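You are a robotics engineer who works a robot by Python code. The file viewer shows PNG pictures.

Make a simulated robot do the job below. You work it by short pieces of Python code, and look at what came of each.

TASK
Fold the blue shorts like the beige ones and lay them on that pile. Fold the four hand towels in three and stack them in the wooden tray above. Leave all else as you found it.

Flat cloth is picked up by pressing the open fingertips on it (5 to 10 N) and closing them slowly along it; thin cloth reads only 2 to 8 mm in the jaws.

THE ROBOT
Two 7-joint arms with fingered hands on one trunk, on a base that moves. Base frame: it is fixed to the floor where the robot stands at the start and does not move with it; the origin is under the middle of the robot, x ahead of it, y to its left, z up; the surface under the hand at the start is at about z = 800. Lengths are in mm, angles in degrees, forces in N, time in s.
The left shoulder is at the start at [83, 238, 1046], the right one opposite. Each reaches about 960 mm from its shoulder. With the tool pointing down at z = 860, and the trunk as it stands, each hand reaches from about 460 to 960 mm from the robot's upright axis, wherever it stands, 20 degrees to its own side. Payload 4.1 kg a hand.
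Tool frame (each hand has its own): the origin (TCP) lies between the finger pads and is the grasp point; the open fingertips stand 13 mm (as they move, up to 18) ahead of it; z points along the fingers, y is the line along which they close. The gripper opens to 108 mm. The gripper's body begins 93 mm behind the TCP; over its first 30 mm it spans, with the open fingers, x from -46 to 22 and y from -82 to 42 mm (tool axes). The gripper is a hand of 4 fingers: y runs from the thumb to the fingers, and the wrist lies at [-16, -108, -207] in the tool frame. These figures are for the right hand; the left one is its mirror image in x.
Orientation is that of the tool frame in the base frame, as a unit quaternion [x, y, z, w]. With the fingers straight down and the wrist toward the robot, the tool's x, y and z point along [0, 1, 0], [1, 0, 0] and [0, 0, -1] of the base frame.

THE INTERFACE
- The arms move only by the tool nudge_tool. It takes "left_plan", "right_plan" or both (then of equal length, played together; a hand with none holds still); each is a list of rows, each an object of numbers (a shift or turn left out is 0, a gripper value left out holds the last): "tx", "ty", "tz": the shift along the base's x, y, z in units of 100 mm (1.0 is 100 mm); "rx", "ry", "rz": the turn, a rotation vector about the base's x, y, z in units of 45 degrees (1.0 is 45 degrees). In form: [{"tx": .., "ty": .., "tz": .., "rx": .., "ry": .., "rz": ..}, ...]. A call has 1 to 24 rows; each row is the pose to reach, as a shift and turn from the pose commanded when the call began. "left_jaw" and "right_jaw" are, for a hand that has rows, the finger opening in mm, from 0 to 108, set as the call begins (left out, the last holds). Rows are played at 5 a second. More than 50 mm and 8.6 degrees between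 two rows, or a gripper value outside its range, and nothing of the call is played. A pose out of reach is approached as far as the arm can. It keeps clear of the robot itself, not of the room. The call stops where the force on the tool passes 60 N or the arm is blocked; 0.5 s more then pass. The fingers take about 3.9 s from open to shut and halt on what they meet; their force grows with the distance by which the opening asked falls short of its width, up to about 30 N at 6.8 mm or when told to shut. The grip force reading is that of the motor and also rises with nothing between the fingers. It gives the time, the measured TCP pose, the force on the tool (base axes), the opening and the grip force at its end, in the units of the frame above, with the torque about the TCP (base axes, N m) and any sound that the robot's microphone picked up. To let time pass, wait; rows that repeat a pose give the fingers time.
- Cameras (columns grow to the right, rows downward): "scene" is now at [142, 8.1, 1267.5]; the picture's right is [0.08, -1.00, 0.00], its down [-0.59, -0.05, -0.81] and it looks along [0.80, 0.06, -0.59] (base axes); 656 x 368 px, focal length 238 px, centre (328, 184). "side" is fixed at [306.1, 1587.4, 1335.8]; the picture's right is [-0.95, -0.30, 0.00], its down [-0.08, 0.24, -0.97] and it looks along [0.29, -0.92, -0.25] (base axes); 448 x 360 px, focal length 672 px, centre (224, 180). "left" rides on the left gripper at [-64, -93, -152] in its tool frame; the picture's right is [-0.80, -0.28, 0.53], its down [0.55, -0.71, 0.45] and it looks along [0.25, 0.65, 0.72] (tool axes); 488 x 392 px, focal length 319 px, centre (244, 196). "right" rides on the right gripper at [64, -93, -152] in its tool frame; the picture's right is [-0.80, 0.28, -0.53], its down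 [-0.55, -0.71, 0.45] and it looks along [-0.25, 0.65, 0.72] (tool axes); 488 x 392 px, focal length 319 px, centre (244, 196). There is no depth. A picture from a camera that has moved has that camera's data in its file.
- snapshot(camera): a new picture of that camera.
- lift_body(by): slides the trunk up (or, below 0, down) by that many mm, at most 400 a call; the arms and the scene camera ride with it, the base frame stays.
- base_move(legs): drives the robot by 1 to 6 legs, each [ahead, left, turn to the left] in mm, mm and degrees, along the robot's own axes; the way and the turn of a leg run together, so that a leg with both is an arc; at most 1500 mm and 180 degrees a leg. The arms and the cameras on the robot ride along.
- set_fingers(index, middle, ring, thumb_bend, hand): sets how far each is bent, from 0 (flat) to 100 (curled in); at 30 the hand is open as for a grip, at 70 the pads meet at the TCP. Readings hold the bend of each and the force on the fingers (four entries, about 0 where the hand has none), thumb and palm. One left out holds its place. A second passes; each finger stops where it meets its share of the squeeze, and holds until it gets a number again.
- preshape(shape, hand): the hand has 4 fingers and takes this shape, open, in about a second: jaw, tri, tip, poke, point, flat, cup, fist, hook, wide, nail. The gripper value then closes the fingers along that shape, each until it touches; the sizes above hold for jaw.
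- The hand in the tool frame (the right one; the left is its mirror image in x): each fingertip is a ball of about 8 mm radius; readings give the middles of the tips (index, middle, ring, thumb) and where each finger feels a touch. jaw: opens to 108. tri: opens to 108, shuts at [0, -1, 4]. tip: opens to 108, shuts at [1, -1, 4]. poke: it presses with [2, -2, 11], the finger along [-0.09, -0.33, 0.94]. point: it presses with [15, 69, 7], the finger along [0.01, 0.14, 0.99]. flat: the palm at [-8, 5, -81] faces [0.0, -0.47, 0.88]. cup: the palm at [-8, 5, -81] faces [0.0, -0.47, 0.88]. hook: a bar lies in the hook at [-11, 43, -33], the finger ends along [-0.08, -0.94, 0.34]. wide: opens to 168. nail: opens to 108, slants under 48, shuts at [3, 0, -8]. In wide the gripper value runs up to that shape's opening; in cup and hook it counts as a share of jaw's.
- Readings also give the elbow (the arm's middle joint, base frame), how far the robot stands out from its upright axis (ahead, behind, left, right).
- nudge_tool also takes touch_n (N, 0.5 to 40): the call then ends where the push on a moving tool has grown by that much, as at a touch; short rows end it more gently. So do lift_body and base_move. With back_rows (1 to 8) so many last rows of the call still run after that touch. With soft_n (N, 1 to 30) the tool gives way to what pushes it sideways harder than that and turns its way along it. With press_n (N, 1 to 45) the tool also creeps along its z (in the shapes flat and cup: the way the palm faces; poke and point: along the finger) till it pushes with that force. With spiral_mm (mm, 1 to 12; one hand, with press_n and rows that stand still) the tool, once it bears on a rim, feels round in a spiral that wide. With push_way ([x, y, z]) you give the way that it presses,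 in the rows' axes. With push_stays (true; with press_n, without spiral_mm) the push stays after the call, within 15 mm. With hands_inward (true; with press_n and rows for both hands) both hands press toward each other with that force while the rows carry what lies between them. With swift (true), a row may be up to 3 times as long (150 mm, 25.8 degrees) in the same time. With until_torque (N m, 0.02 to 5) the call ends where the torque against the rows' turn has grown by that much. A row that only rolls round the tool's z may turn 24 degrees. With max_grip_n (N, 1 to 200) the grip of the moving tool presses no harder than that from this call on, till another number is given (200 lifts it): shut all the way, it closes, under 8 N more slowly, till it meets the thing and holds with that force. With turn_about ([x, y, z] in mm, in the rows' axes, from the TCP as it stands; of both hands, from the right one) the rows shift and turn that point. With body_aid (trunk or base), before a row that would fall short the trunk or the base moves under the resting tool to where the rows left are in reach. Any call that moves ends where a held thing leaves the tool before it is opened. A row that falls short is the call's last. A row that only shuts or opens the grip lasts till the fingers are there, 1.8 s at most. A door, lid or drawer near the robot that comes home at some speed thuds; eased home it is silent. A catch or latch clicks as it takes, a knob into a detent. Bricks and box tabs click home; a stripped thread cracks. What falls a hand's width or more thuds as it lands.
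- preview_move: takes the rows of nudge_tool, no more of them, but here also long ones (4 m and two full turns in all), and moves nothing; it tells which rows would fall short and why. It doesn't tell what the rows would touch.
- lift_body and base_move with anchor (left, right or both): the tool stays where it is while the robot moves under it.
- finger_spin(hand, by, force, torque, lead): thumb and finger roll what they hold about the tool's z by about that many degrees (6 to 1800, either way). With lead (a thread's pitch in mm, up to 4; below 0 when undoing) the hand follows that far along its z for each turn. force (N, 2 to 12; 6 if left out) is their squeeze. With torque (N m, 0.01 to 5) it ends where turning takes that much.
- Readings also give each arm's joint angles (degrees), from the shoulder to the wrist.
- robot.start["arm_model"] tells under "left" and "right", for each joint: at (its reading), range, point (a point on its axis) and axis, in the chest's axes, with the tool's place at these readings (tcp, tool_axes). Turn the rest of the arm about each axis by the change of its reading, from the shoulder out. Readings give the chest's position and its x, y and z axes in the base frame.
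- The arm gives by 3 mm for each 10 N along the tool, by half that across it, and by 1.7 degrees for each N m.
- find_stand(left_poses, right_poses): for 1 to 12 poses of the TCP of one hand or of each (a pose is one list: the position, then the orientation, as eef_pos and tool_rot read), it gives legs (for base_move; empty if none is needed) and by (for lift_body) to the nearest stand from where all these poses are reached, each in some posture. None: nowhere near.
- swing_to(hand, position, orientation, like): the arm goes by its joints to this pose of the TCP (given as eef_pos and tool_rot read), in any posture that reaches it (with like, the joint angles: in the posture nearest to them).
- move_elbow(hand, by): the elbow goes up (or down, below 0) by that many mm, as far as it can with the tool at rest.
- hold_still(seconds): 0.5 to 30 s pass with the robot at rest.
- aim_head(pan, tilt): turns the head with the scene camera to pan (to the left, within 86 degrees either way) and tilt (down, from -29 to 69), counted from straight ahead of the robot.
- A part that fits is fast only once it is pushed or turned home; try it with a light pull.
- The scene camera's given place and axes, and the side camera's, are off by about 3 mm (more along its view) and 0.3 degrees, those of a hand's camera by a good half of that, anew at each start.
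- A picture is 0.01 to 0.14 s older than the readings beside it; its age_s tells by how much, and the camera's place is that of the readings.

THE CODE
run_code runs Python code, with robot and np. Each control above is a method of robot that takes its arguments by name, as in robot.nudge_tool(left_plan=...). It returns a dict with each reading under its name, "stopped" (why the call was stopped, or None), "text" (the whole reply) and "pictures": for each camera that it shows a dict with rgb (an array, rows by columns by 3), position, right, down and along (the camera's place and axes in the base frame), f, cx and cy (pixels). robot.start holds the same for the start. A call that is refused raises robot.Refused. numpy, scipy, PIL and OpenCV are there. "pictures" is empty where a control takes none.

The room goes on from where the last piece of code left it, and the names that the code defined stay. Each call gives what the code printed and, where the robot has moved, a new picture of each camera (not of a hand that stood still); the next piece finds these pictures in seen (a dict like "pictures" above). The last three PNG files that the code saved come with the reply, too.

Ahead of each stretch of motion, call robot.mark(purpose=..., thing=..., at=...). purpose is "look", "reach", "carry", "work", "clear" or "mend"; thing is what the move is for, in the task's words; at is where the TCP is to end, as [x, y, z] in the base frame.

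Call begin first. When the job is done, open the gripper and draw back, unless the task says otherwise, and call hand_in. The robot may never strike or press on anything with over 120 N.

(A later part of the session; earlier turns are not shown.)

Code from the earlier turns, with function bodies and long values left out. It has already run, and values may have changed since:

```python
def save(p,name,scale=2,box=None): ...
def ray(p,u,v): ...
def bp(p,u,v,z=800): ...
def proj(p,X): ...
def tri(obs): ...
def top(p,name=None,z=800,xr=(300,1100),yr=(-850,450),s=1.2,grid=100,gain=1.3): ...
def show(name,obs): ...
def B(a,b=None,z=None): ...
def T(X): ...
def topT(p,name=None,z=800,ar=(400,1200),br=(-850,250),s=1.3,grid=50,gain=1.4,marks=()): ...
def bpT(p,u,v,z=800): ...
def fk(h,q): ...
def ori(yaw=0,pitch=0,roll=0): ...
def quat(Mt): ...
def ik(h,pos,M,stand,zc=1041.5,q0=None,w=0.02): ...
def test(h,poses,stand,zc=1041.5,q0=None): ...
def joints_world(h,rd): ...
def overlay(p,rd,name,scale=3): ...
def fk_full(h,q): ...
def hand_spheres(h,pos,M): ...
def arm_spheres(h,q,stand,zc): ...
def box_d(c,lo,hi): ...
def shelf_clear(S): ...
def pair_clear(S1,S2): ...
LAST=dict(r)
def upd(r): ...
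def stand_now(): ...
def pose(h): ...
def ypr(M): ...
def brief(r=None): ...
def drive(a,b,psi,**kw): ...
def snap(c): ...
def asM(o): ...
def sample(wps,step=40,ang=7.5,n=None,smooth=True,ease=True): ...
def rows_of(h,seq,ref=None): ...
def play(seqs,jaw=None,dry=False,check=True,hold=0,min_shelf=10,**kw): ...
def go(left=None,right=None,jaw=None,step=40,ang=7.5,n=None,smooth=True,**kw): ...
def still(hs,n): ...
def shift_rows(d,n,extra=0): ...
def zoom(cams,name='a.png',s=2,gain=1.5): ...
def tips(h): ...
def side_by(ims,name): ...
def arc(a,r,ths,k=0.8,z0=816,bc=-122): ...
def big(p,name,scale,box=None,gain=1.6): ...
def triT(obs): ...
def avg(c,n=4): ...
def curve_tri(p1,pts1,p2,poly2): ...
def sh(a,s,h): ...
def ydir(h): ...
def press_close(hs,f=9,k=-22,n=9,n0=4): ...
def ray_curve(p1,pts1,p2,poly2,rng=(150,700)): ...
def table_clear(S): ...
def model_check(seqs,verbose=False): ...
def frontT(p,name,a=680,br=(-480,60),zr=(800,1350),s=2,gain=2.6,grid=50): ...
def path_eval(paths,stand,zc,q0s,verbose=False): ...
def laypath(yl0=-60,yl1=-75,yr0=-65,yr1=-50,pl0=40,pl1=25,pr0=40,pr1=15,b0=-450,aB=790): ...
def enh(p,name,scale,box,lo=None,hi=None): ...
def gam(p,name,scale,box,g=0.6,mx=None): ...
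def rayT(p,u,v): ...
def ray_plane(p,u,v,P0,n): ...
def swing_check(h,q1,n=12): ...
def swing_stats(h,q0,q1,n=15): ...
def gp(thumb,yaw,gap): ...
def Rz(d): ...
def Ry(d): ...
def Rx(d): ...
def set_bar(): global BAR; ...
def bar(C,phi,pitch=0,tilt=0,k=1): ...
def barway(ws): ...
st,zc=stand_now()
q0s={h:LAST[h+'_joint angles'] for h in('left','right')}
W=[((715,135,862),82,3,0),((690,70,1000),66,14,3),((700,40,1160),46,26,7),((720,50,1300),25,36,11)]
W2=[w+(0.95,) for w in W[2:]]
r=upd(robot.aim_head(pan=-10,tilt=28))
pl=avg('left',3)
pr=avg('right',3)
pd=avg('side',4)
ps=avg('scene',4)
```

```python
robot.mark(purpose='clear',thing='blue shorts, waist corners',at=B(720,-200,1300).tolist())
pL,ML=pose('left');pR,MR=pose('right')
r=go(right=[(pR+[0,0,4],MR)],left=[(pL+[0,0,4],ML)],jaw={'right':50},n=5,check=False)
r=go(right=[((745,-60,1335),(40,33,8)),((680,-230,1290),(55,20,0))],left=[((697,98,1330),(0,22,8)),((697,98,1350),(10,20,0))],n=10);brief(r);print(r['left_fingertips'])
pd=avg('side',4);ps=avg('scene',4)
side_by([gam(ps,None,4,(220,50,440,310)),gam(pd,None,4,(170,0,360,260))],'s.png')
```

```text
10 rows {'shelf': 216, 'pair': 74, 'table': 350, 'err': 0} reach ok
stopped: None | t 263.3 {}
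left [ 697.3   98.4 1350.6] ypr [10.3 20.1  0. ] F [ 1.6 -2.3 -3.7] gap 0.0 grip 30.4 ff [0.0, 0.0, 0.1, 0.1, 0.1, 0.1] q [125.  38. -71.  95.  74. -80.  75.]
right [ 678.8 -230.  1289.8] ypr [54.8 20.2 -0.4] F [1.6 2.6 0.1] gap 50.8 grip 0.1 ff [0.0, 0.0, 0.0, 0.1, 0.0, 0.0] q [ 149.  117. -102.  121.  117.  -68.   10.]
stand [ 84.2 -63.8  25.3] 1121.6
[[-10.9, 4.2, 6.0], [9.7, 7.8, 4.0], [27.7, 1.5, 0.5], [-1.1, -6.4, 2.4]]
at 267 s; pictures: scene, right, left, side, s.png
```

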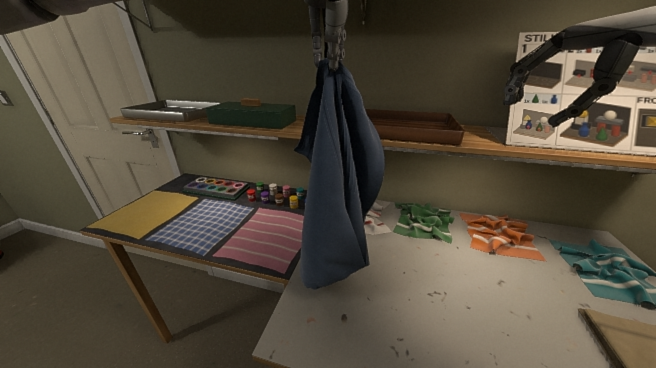

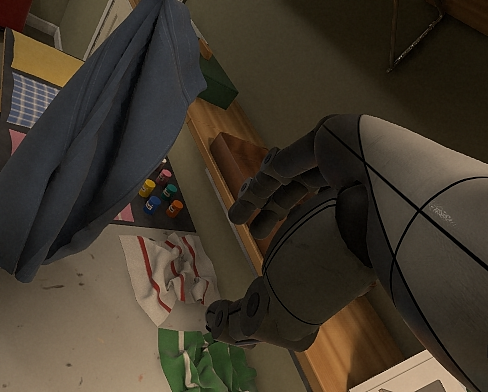

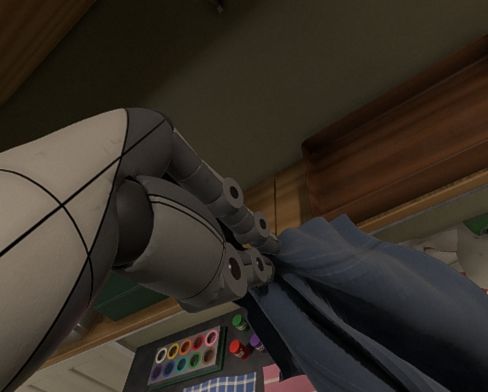

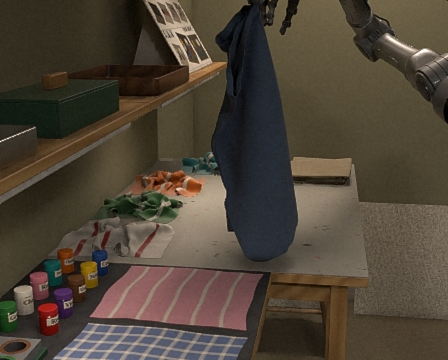

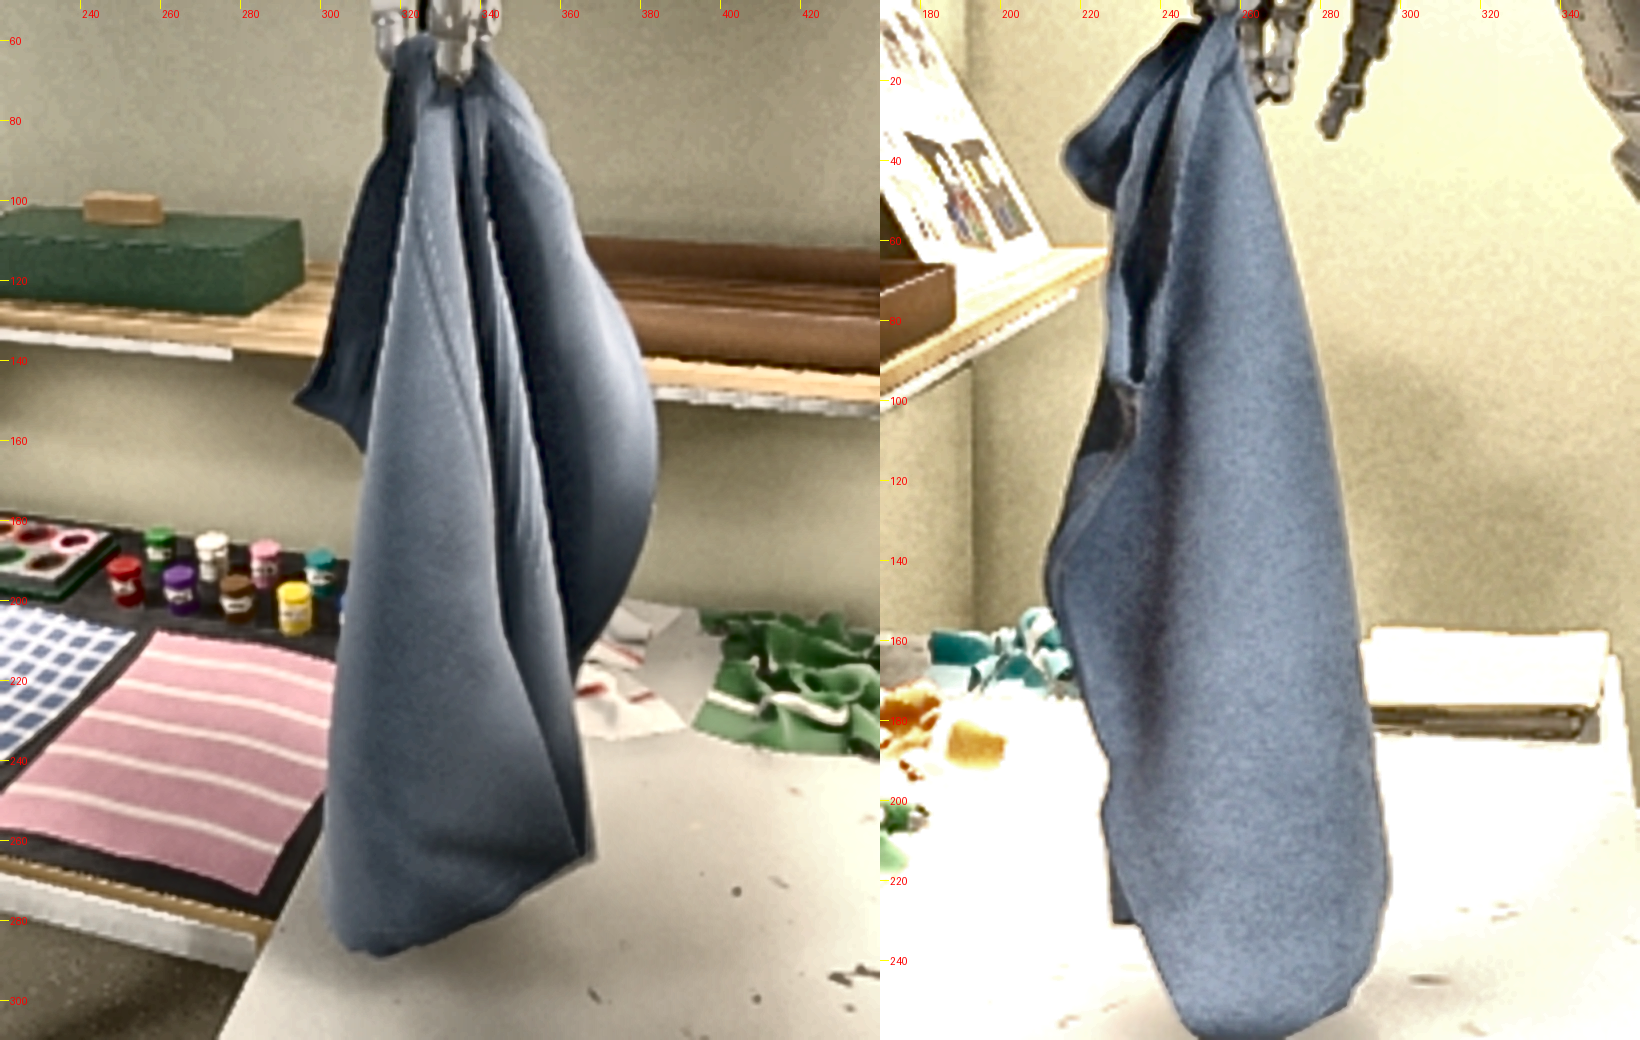

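```python
pl=avg('left',8);pr=avg('right',10);ps=avg('scene',10);pd=avg('side',8)
gam(pr,'r.png',4,(0,0,230,300));gam(ps,'s.png',7,(290,130,400,300));gam(pl,'l.png',4,(210,190,488,392));
print('lowest',triT([(ps,315,288),(pd,262,260)]))
```

```text
lowest (array([665.4, 135.9, 787.4]), [array([ 1.5, -4. ]), array([4.1, 3.2])])
at 267 s; pictures: r.png, s.png, l.png
```

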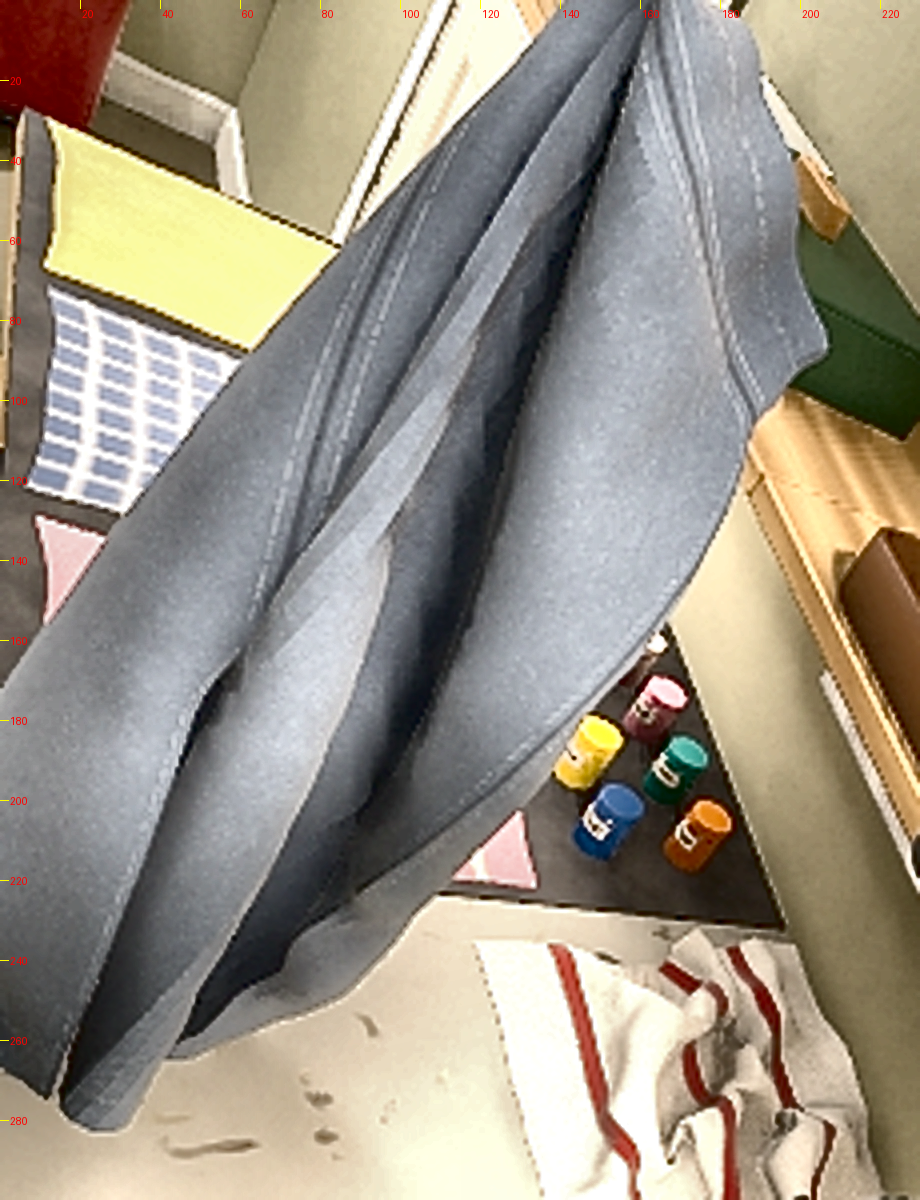

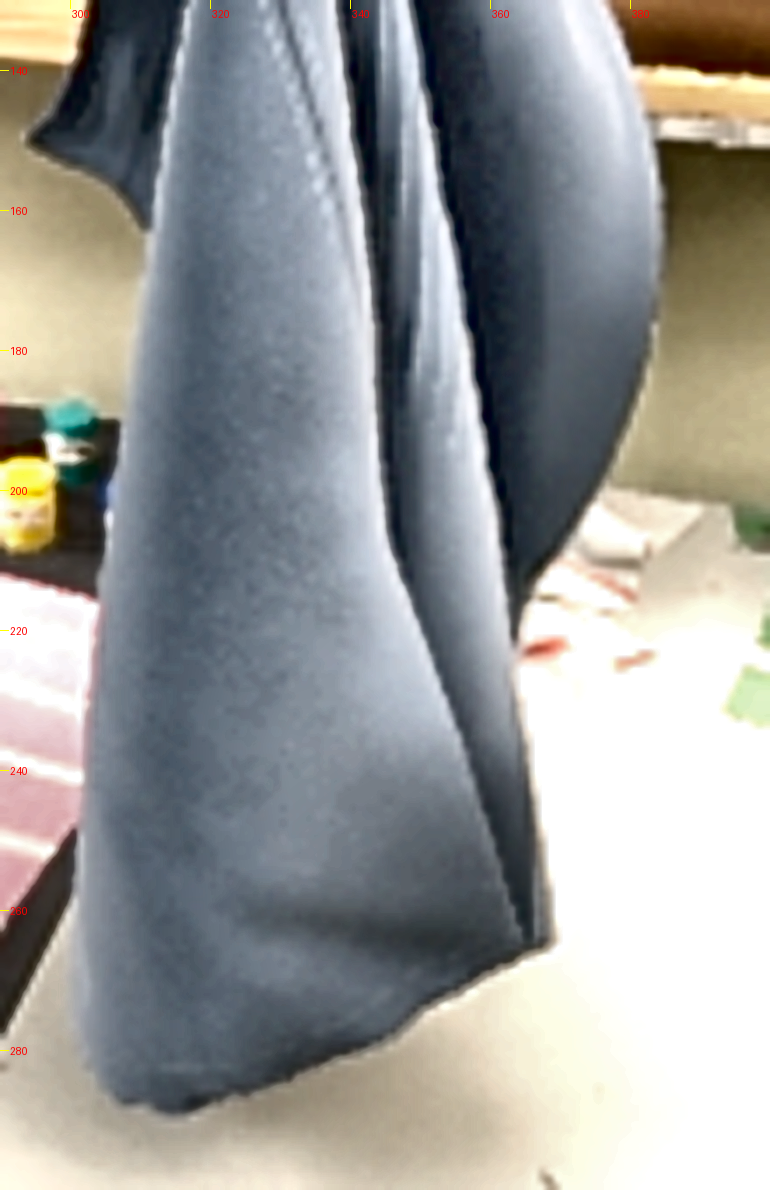

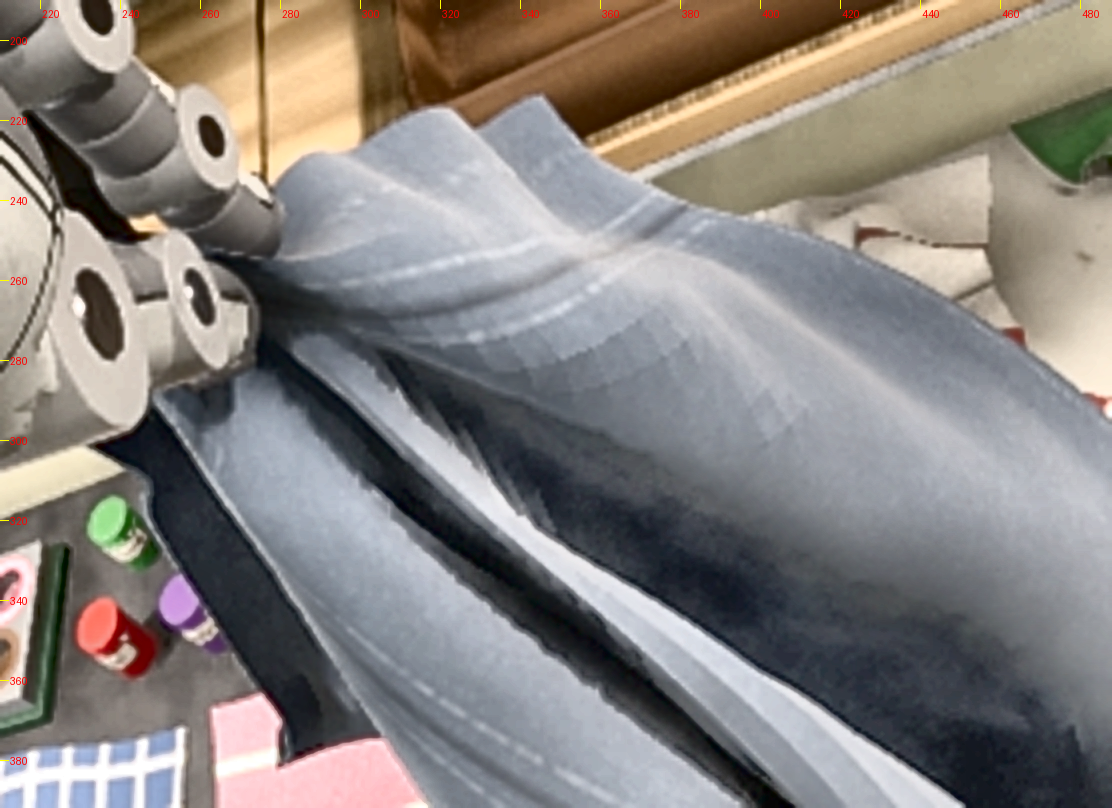

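```python
print('B inner corner',triT([(ps,364,264.5),(pr,12,274.5)]),'crotch',triT([(ps,345,205),(pr,57,166)]))
print('A roll',triT([(ps,368,264),(pr,30,283)]),'cornerB',triT([(ps,293.5,150),(pd,232,97)]),'cornerA',triT([(pr,206,88),(pd,216,38)]))
robot.mark(purpose='carry',thing='blue shorts, to the middle of the table',at=B(564,-315,1400).tolist())
r=upd(robot.lift_body(by=55));brief(r)
r=drive(-60,-190,0);brief(r)
r=upd(robot.aim_head(pan=-8,tilt=32))
pr=avg('right',8);ps=avg('scene',8);pd=avg('side',8)
side_by([gam(ps,None,3.5,(230,30,430,310)),gam(pr,None,3,(0,0,240,330)),gam(pd,None,3.5,(240,0,400,240))],'s.png')
```

```text
B inner corner (array([654.8,   5.4, 908.2]), [array([0.6, 1. ]), array([ 1.5, -1.6])]) crotch (array([ 663.1,   63.4, 1074.7]), [array([-0.8, -1.7]), array([-2. ,  2.4])])
A roll (array([680.3,  -1.2, 889.2]), [array([-0.1, -0.1]), array([-0.1,  0.1])]) cornerB (array([ 732.3,  205.9, 1161.7]), [array([ 0. , -0.1]), array([0.1, 0.2])]) cornerA (array([ 788.3,   62.7, 1270.2]), [array([-0.4,  0.3]), array([-0.1, -0.3])])
stopped: None | t 267.9 {}
left [ 697.7   98.4 1405. ] ypr [10.3 20.1  0. ] F [ 0.2 -0.8 -1.5] gap 0.0 grip 29.7 ff [0.1, 0.0, 0.1, 0.0, 0.1, 0.1] q [126.  38. -72.  95.  75. -80.  76.]
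right [ 679.9 -230.4 1344.1] ypr [54.9 20.1 -0.3] F [ 0.8 -0.1  0.9] gap 50.8 grip 0.2 ff [0.0, 0.0, 0.0, 0.0, 0.0, 0.0] q [ 151.  118. -104.  121.  116.  -68.   10.]
stand [ 84.2 -63.8  25.3] 1177.2
stopped: None | t 270.6 {}
left [ 562.6 -305.  1405.2] ypr [-15.1  20.1  -0. ] F [ 0.7 -1.1 -2.2] gap 0.0 grip 29.5 ff [0.1, 0.0, 0.0, 0.0, 0.1, 0.0] q [126.  38. -72.  95.  75. -80.  76.]
right [ 405.7 -593.9 1344.9] ypr [29.4 20.1 -0.2] F [1.9 0.6 0.7] gap 50.8 grip 0.0 ff [0.1, 0.0, 0.0, 0.0, 0.0, 0.1] q [ 151.  117. -104.  121.  116.  -68.   10.]
stand [ -57.  -187.    -0.3] 1177.2
at 281 s; pictures: scene, right, left, side, s.png
```

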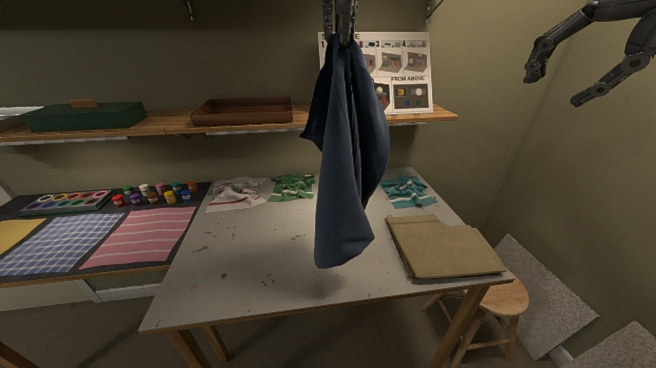

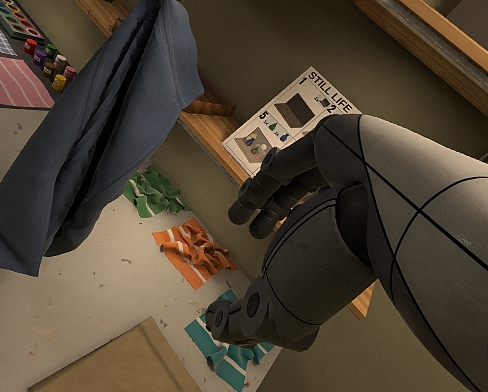

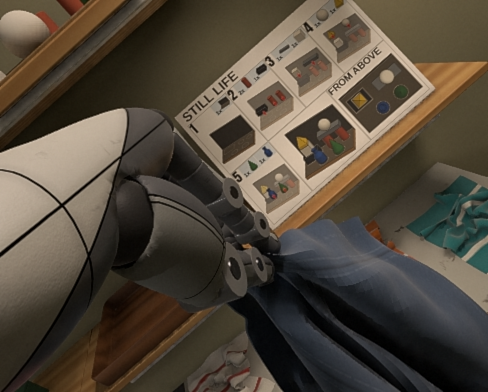

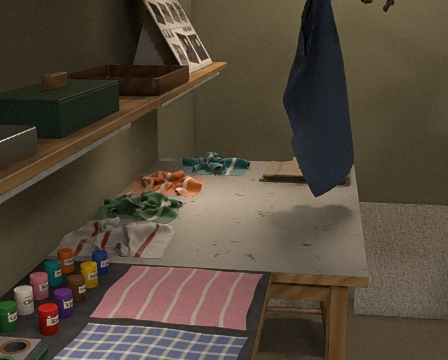

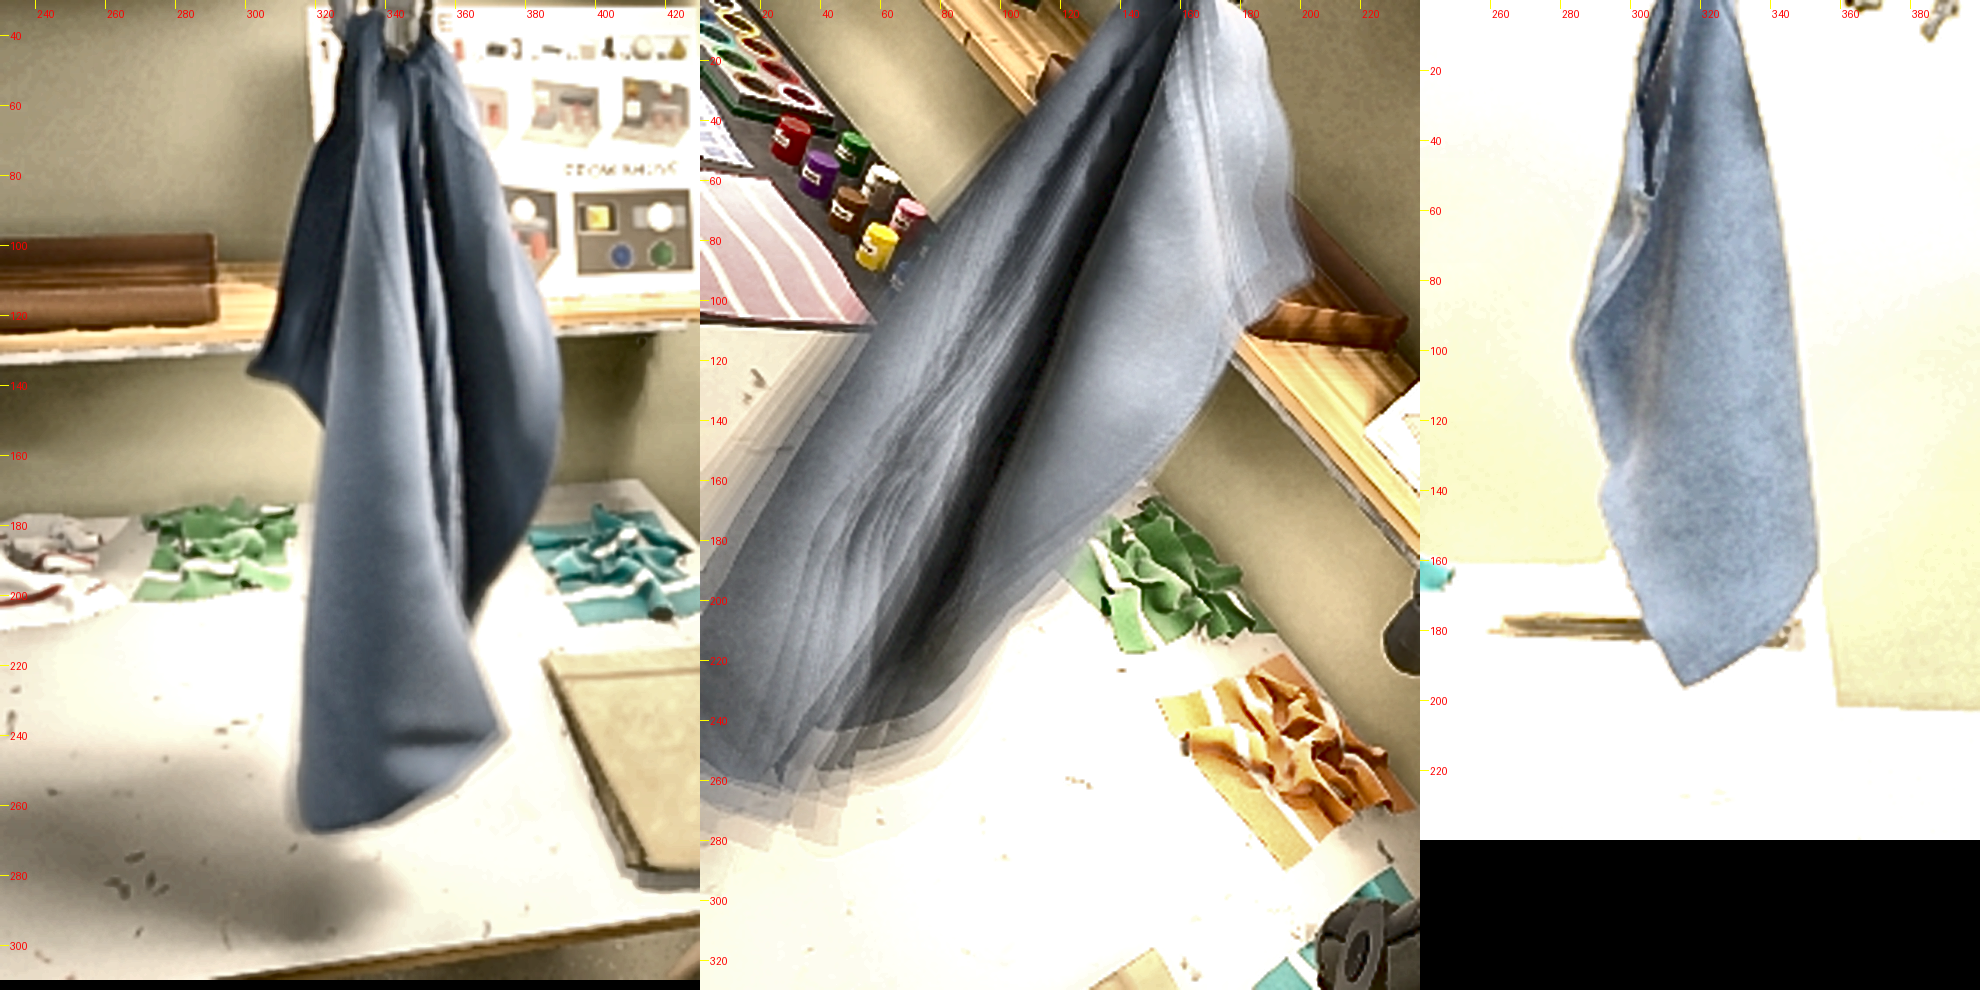

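```python
pr=snap('right');ps=snap('scene');pd=snap('side');pr2=snap('right')
print(np.abs(pr['rgb'].astype(int)-pr2['rgb']).mean())
pr=avg('right',4);ps=avg('scene',4)
side_by([gam(ps,None,6,(300,150,400,280)),gam(pr,None,5,(0,120,170,300))],'s.png')
```

```text
5.575262072041932
at 281 s; pictures: s.png
```

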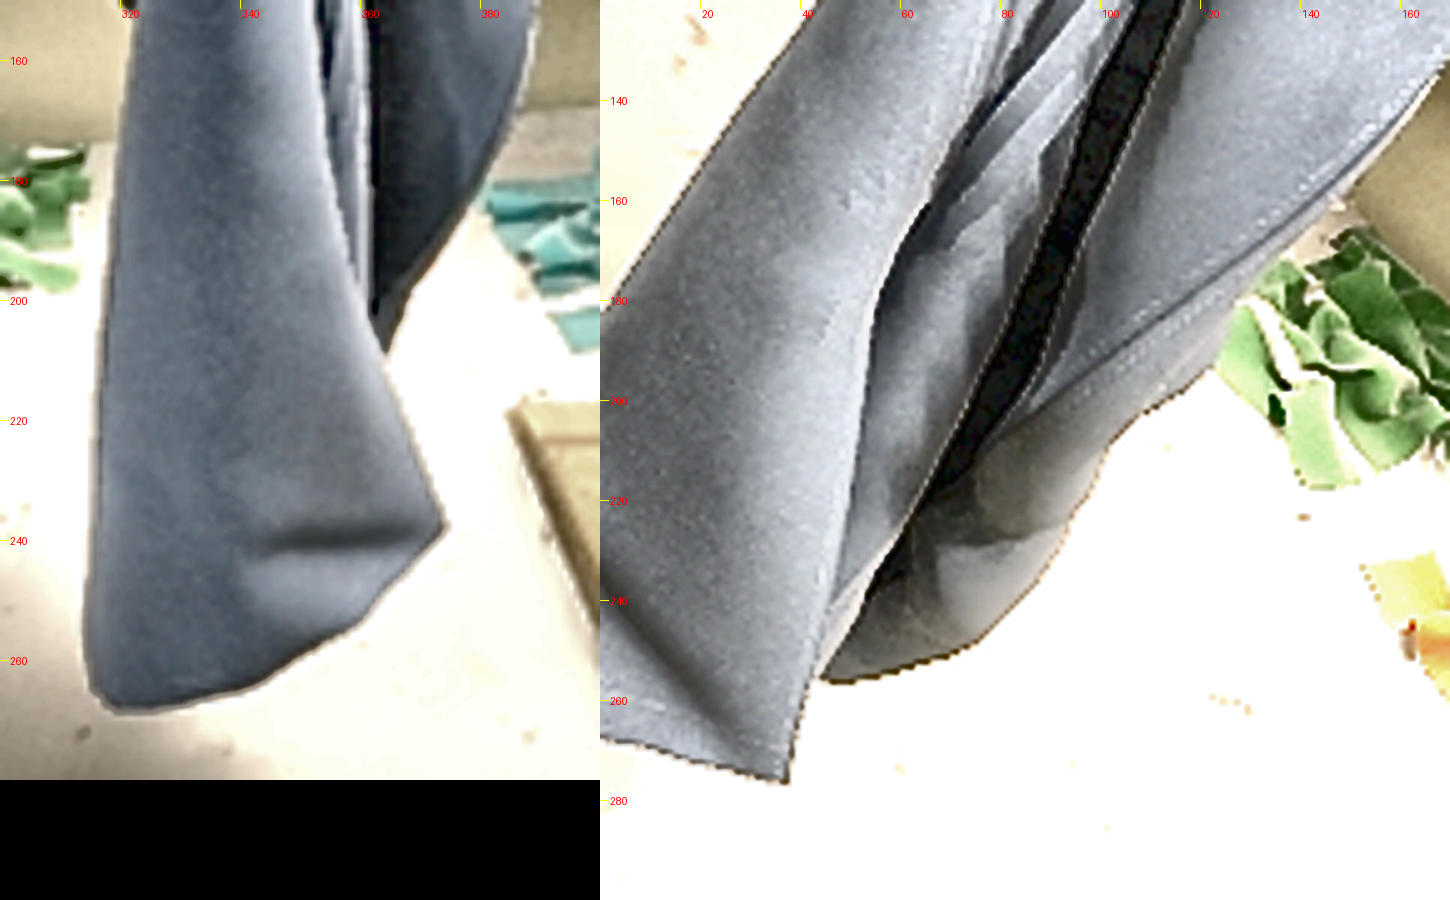

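```python
Cn,e=triT([(ps,374,237.5),(pr,37.5,276.5)]);print('corner',Cn,e)
def match(pa,ua,pb,curve):
    best=None;curve=np.array(curve,float)
    for i in range(len(curve)-1):
        for s in np.linspace(0,1,20):
            uv=curve[i]*(1-s)+curve[i+1]*s;X,e=tri([(pa,*ua),(pb,*uv)]);er=np.linalg.norm(e)
            if best is None or er<best[0]: best=(er,np.round(T(X),1),np.round(uv,1))
    return best
hem_s=[(374,237.5),(360,254),(342,264),(322,268.5)]
for uv in [(20,271.5),(2,267.5)]: print('hem',match(pr,uv,ps,hem_s))
ins_s=[(374,237.5),(366,215),(361,201),(356,180),(352,165)]
for uv in [(41,258),(46,238),(52,205),(55,178)]: print('inseam',match(pr,uv,ps,ins_s))
```

```text
corner [ 510.3 -388.4  963.5] [array([0.2, 0.4]), array([ 0.5, -0.6])]
hem (np.float64(0.1), array([ 580.9, -285.1,  782.9]), array([330.4, 266.6]))
hem (np.float64(0.0), array([ 481.1, -349.2,  951.5]), array([362.2, 251.4]))
inseam (np.float64(0.31622776601683794), array([ 510.8, -376.8,  995. ]), array([371.1, 229.2]))
inseam (np.float64(0.17320508075688776), array([ 513.9, -364.9, 1028.7]), array([367.3, 218.6]))
inseam (np.float64(0.2645751311064591), array([ 515.7, -345.9, 1082. ]), array([361., 201.]))
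inseam (np.float64(0.2645751311064591), array([ 511.8, -333.8, 1125.5]), array([357.6, 186.6]))
at 281 s; pictures: none, as the robot has not moved
```

```python
Mg=ori(30,0,84);G=np.array([494,-358,984.]);print(np.round(Mg,2))
pre=G-Mg[:,2]*85
Rw=[((470,-600,1180),(30,10,35)),((535,-530,1020),(30,2,72)),(pre,Mg)]
go(right=Rw,dry=True)
st,zc=stand_now();q0s={h:LAST[h+'_joint angles'] for h in('left','right')}
print(path_eval({'right':Rw+[(G,Mg)]},st,zc,q0s,True))
```

```text
[[-0.1  0.9 -0.5]
 [ 0.1  0.5  0.9]
 [ 1.   0.  -0.1]]
13 rows {'shelf': 276, 'pair': 275, 'table': 139, 'err': 0} reach ok
right [ 470 -600 1180] (30, 10, 35) 0 [ 125.  105. -117.  100.  154.  -56.  -13.] elbow [  66. -779. 1335.] bd 584
right [ 535 -530 1020] (30, 2, 72) 0 [ 48.  75. -46.  75. 161. -71.  -9.] elbow [ 204. -763. 1147.] bd 642
right [ 536. -431.  993.]  0 [ 43.  64. -42.  80. 161. -64.  -4.] elbow [ 225. -737. 1084.] bd 616
right [ 494. -358.  984.]  0 [ 40.  66. -45.  96. 161. -49.  -3.] elbow [ 213. -743. 1080.] bd 562
{'err': 0, 'jm': 3, 'body': 562, 'shelf': 276, 'pair': 999, 'table': 130}
at 281 s; pictures: scene, side
```

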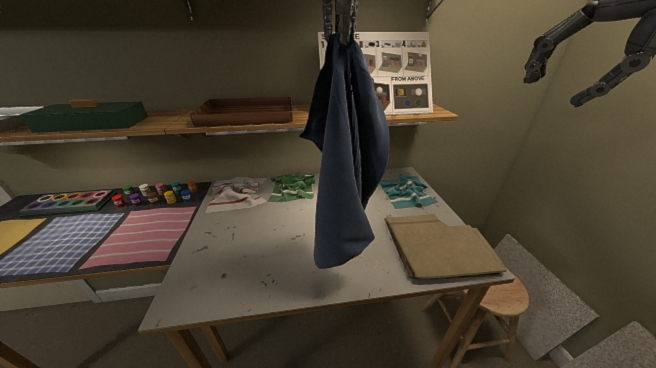

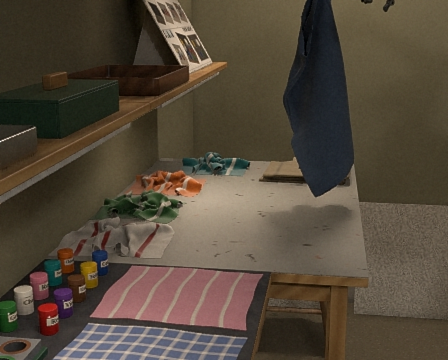

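```python
Mg=ori(24,0,76);pre=G-Mg[:,2]*75
Rw=[((465,-590,1180),(27,10,30)),((520,-520,1040),(24,2,64)),(pre,Mg)]
robot.mark(purpose='reach',thing='blue shorts, inner hem corner',at=B(*G).tolist())
r=go(right=Rw,jaw=40);brief(r)
pr=avg('right',4);ps=avg('scene',4)
side_by([gam(ps,None,4,(280,130,470,290)),gam(pr,None,2.4,(0,0,400,392))],'s.png')
print(np.round(proj(pr,B(*G))),np.round(proj(pr,B(*Cn))))
```

```text
12 rows {'shelf': 293, 'pair': 274, 'table': 177, 'err': 0} reach ok
stopped: None | t 284.5 {}
left [ 561.8 -305.5 1405.8] ypr [-15.1  20.1  -0. ] F [ 0.9 -0.7 -1.7] gap 0.0 grip 29.8 ff [0.0, 0.0, 0.0, 0.1, 0.1, 0.0] q [126.  38. -72.  95.  75. -80.  76.]
right [ 523.  -424.1 1001.8] ypr [24.4  0.1 76.2] F [-0.6 -2.6 -2. ] gap 39.9 grip 0.0 ff [0.0, 0.1, 0.1, 0.1, 0.0, 0.1] q [ 41.  73. -42.  96. 157. -49.  -2.]
stand [ -56.9 -186.9   -0.3] 1177.4
[188. 290.] [239. 297.]
at 287 s; pictures: scene, right, side, s.png
```

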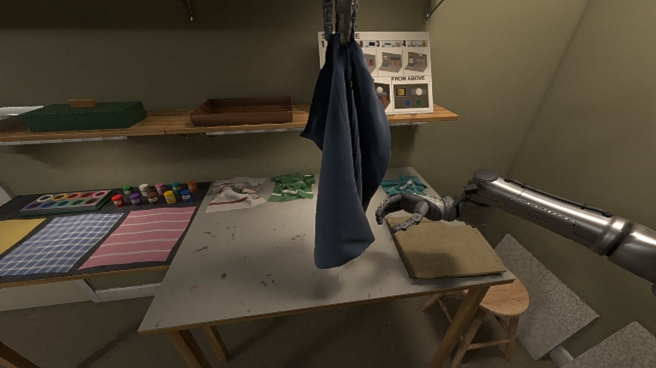

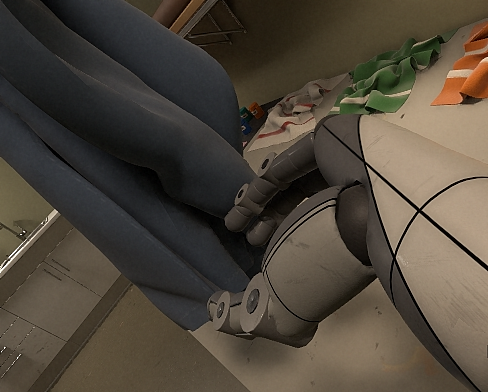

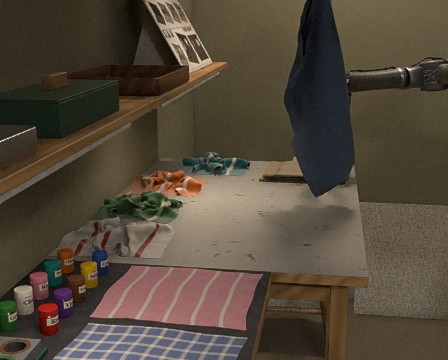

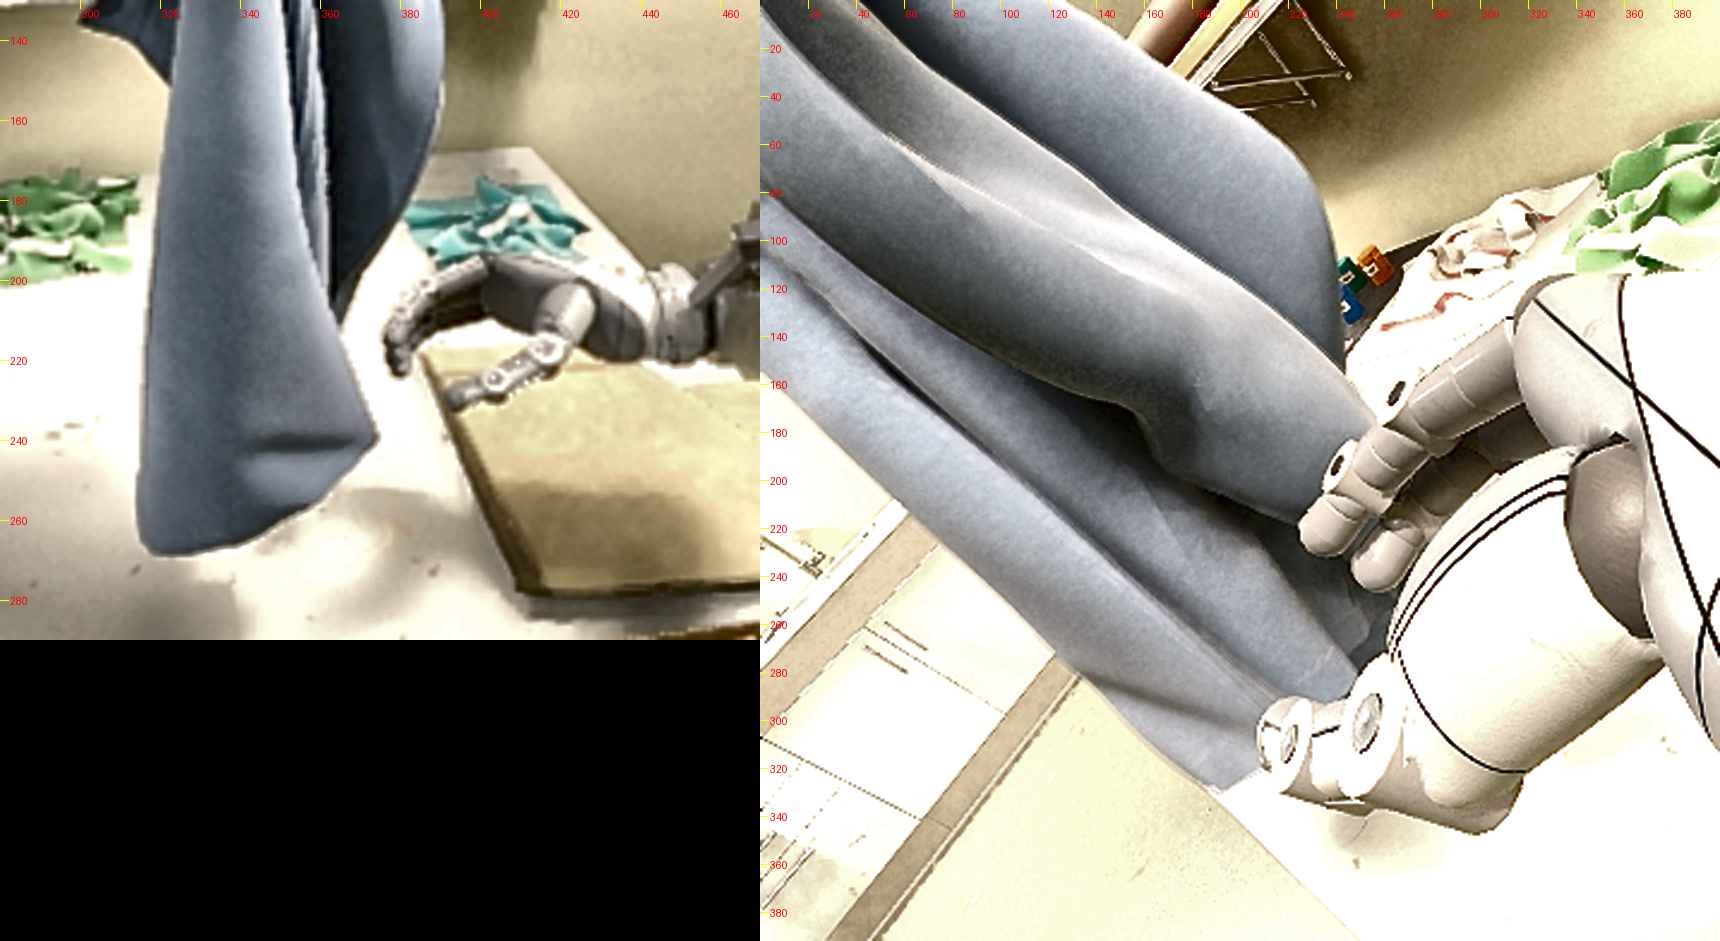

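```python
ins_s=[(374,239),(366,216),(361,202),(356,181),(352,166)]
for uv in [(208,288),(190,271),(160,246),(120,210)]: print('inseam',match(pr,uv,ps,ins_s))
hem_s=[(374,239),(360,255),(342,265),(322,269)]
for uv in [(207,320),(192,330)]: print('hem',match(pr,uv,ps,hem_s))
gam(pr,'r.png',7,(110,190,290,340));
```

```text
inseam (np.float64(0.9327379053088816), array([ 502.5, -379.2,  982.6]), array([372.7, 235.4]))
inseam (np.float64(0.648074069840786), array([ 505.4, -373.4,  999.8]), array([370.6, 229.3]))
inseam (np.float64(0.7416198487095662), array([ 506.5, -364.7, 1024.8]), array([368.1, 222.1]))
inseam (np.float64(0.1), array([ 510.5, -352.6, 1059.4]), array([363.9, 210.1]))
hem (np.float64(0.2), array([ 482. , -285.2,  907.9]), array([336.7, 266.1]))
hem (np.float64(0.33166247903553997), array([ 471.5, -340.7,  951.1]), array([360., 255.]))
at 287 s; pictures: r.png
```

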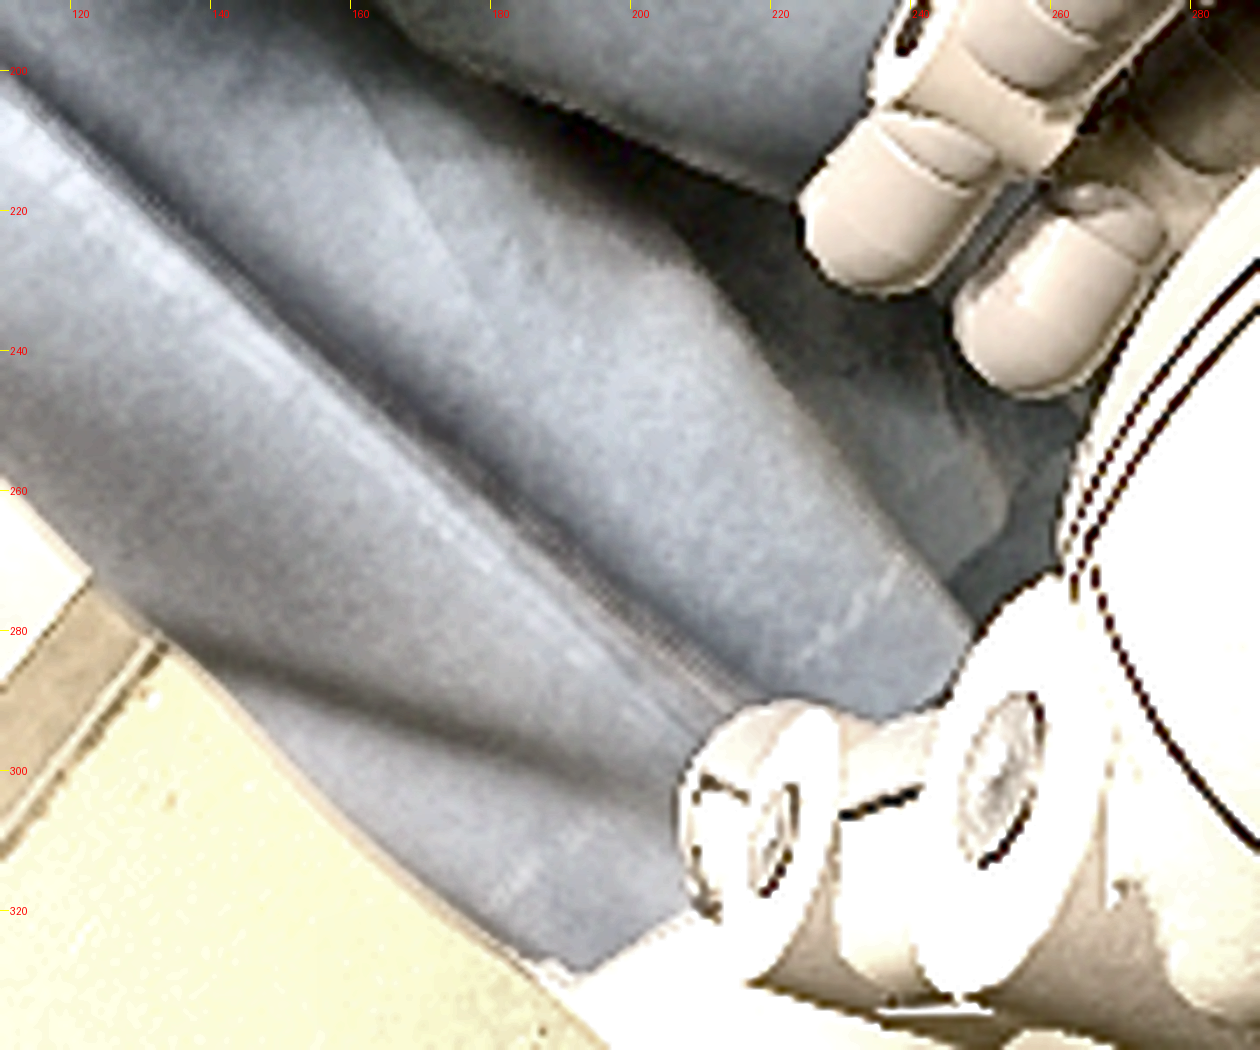

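```python
print([np.round(bpT(pr,232,277,z)) for z in (960,940,920)])
G=np.array([486,-357.5,985.])
r=go(right=[(G-Mg[:,2]*40+[-2,0,0],Mg),(G,Mg)],n=6,check=False)
pr0=snap('right')
r=upd(robot.nudge_tool(right_plan=shift_rows([0,1,0],7,1),right_jaw=0));brief(r);print(r['right_fingertips'])
pr=avg('right',2)
side_by([gam(pr0,None,3,(60,130,320,392)),gam(pr,None,3,(60,130,320,392))],'r.png')
```

```text
[array([ 522., -361.,  960.]), array([ 526., -330.,  940.]), array([ 530., -299.,  920.])]
stopped: None | t 292.8 {}
left [ 561.9 -305.4 1405.6] ypr [-15.1  20.1  -0. ] F [ 0.8 -1.6 -3.6] gap 0.0 grip 30.2 ff [0.0, 0.0, 0.0, 0.0, 0.0, 0.1] q [126.  38. -72.  95.  75. -80.  76.]
right [ 486.7 -356.   985.6] ypr [24.   0.5 76.2] F [ 1.6 -1.8  0. ] gap 0.0 grip 29.6 ff [0.0, 0.1, 0.0, 0.0, 0.0, 0.0] q [ 32.  68. -35. 111. 141. -38.  12.]
stand [ -56.8 -186.8   -0.3] 1177.3
[[9.4, 2.5, 4.8], [-7.8, 1.8, 5.2], [-27.8, 2.1, 1.6], [1.3, -8.2, 3.4]]
at 293 s; pictures: scene, right, side, r.png
```

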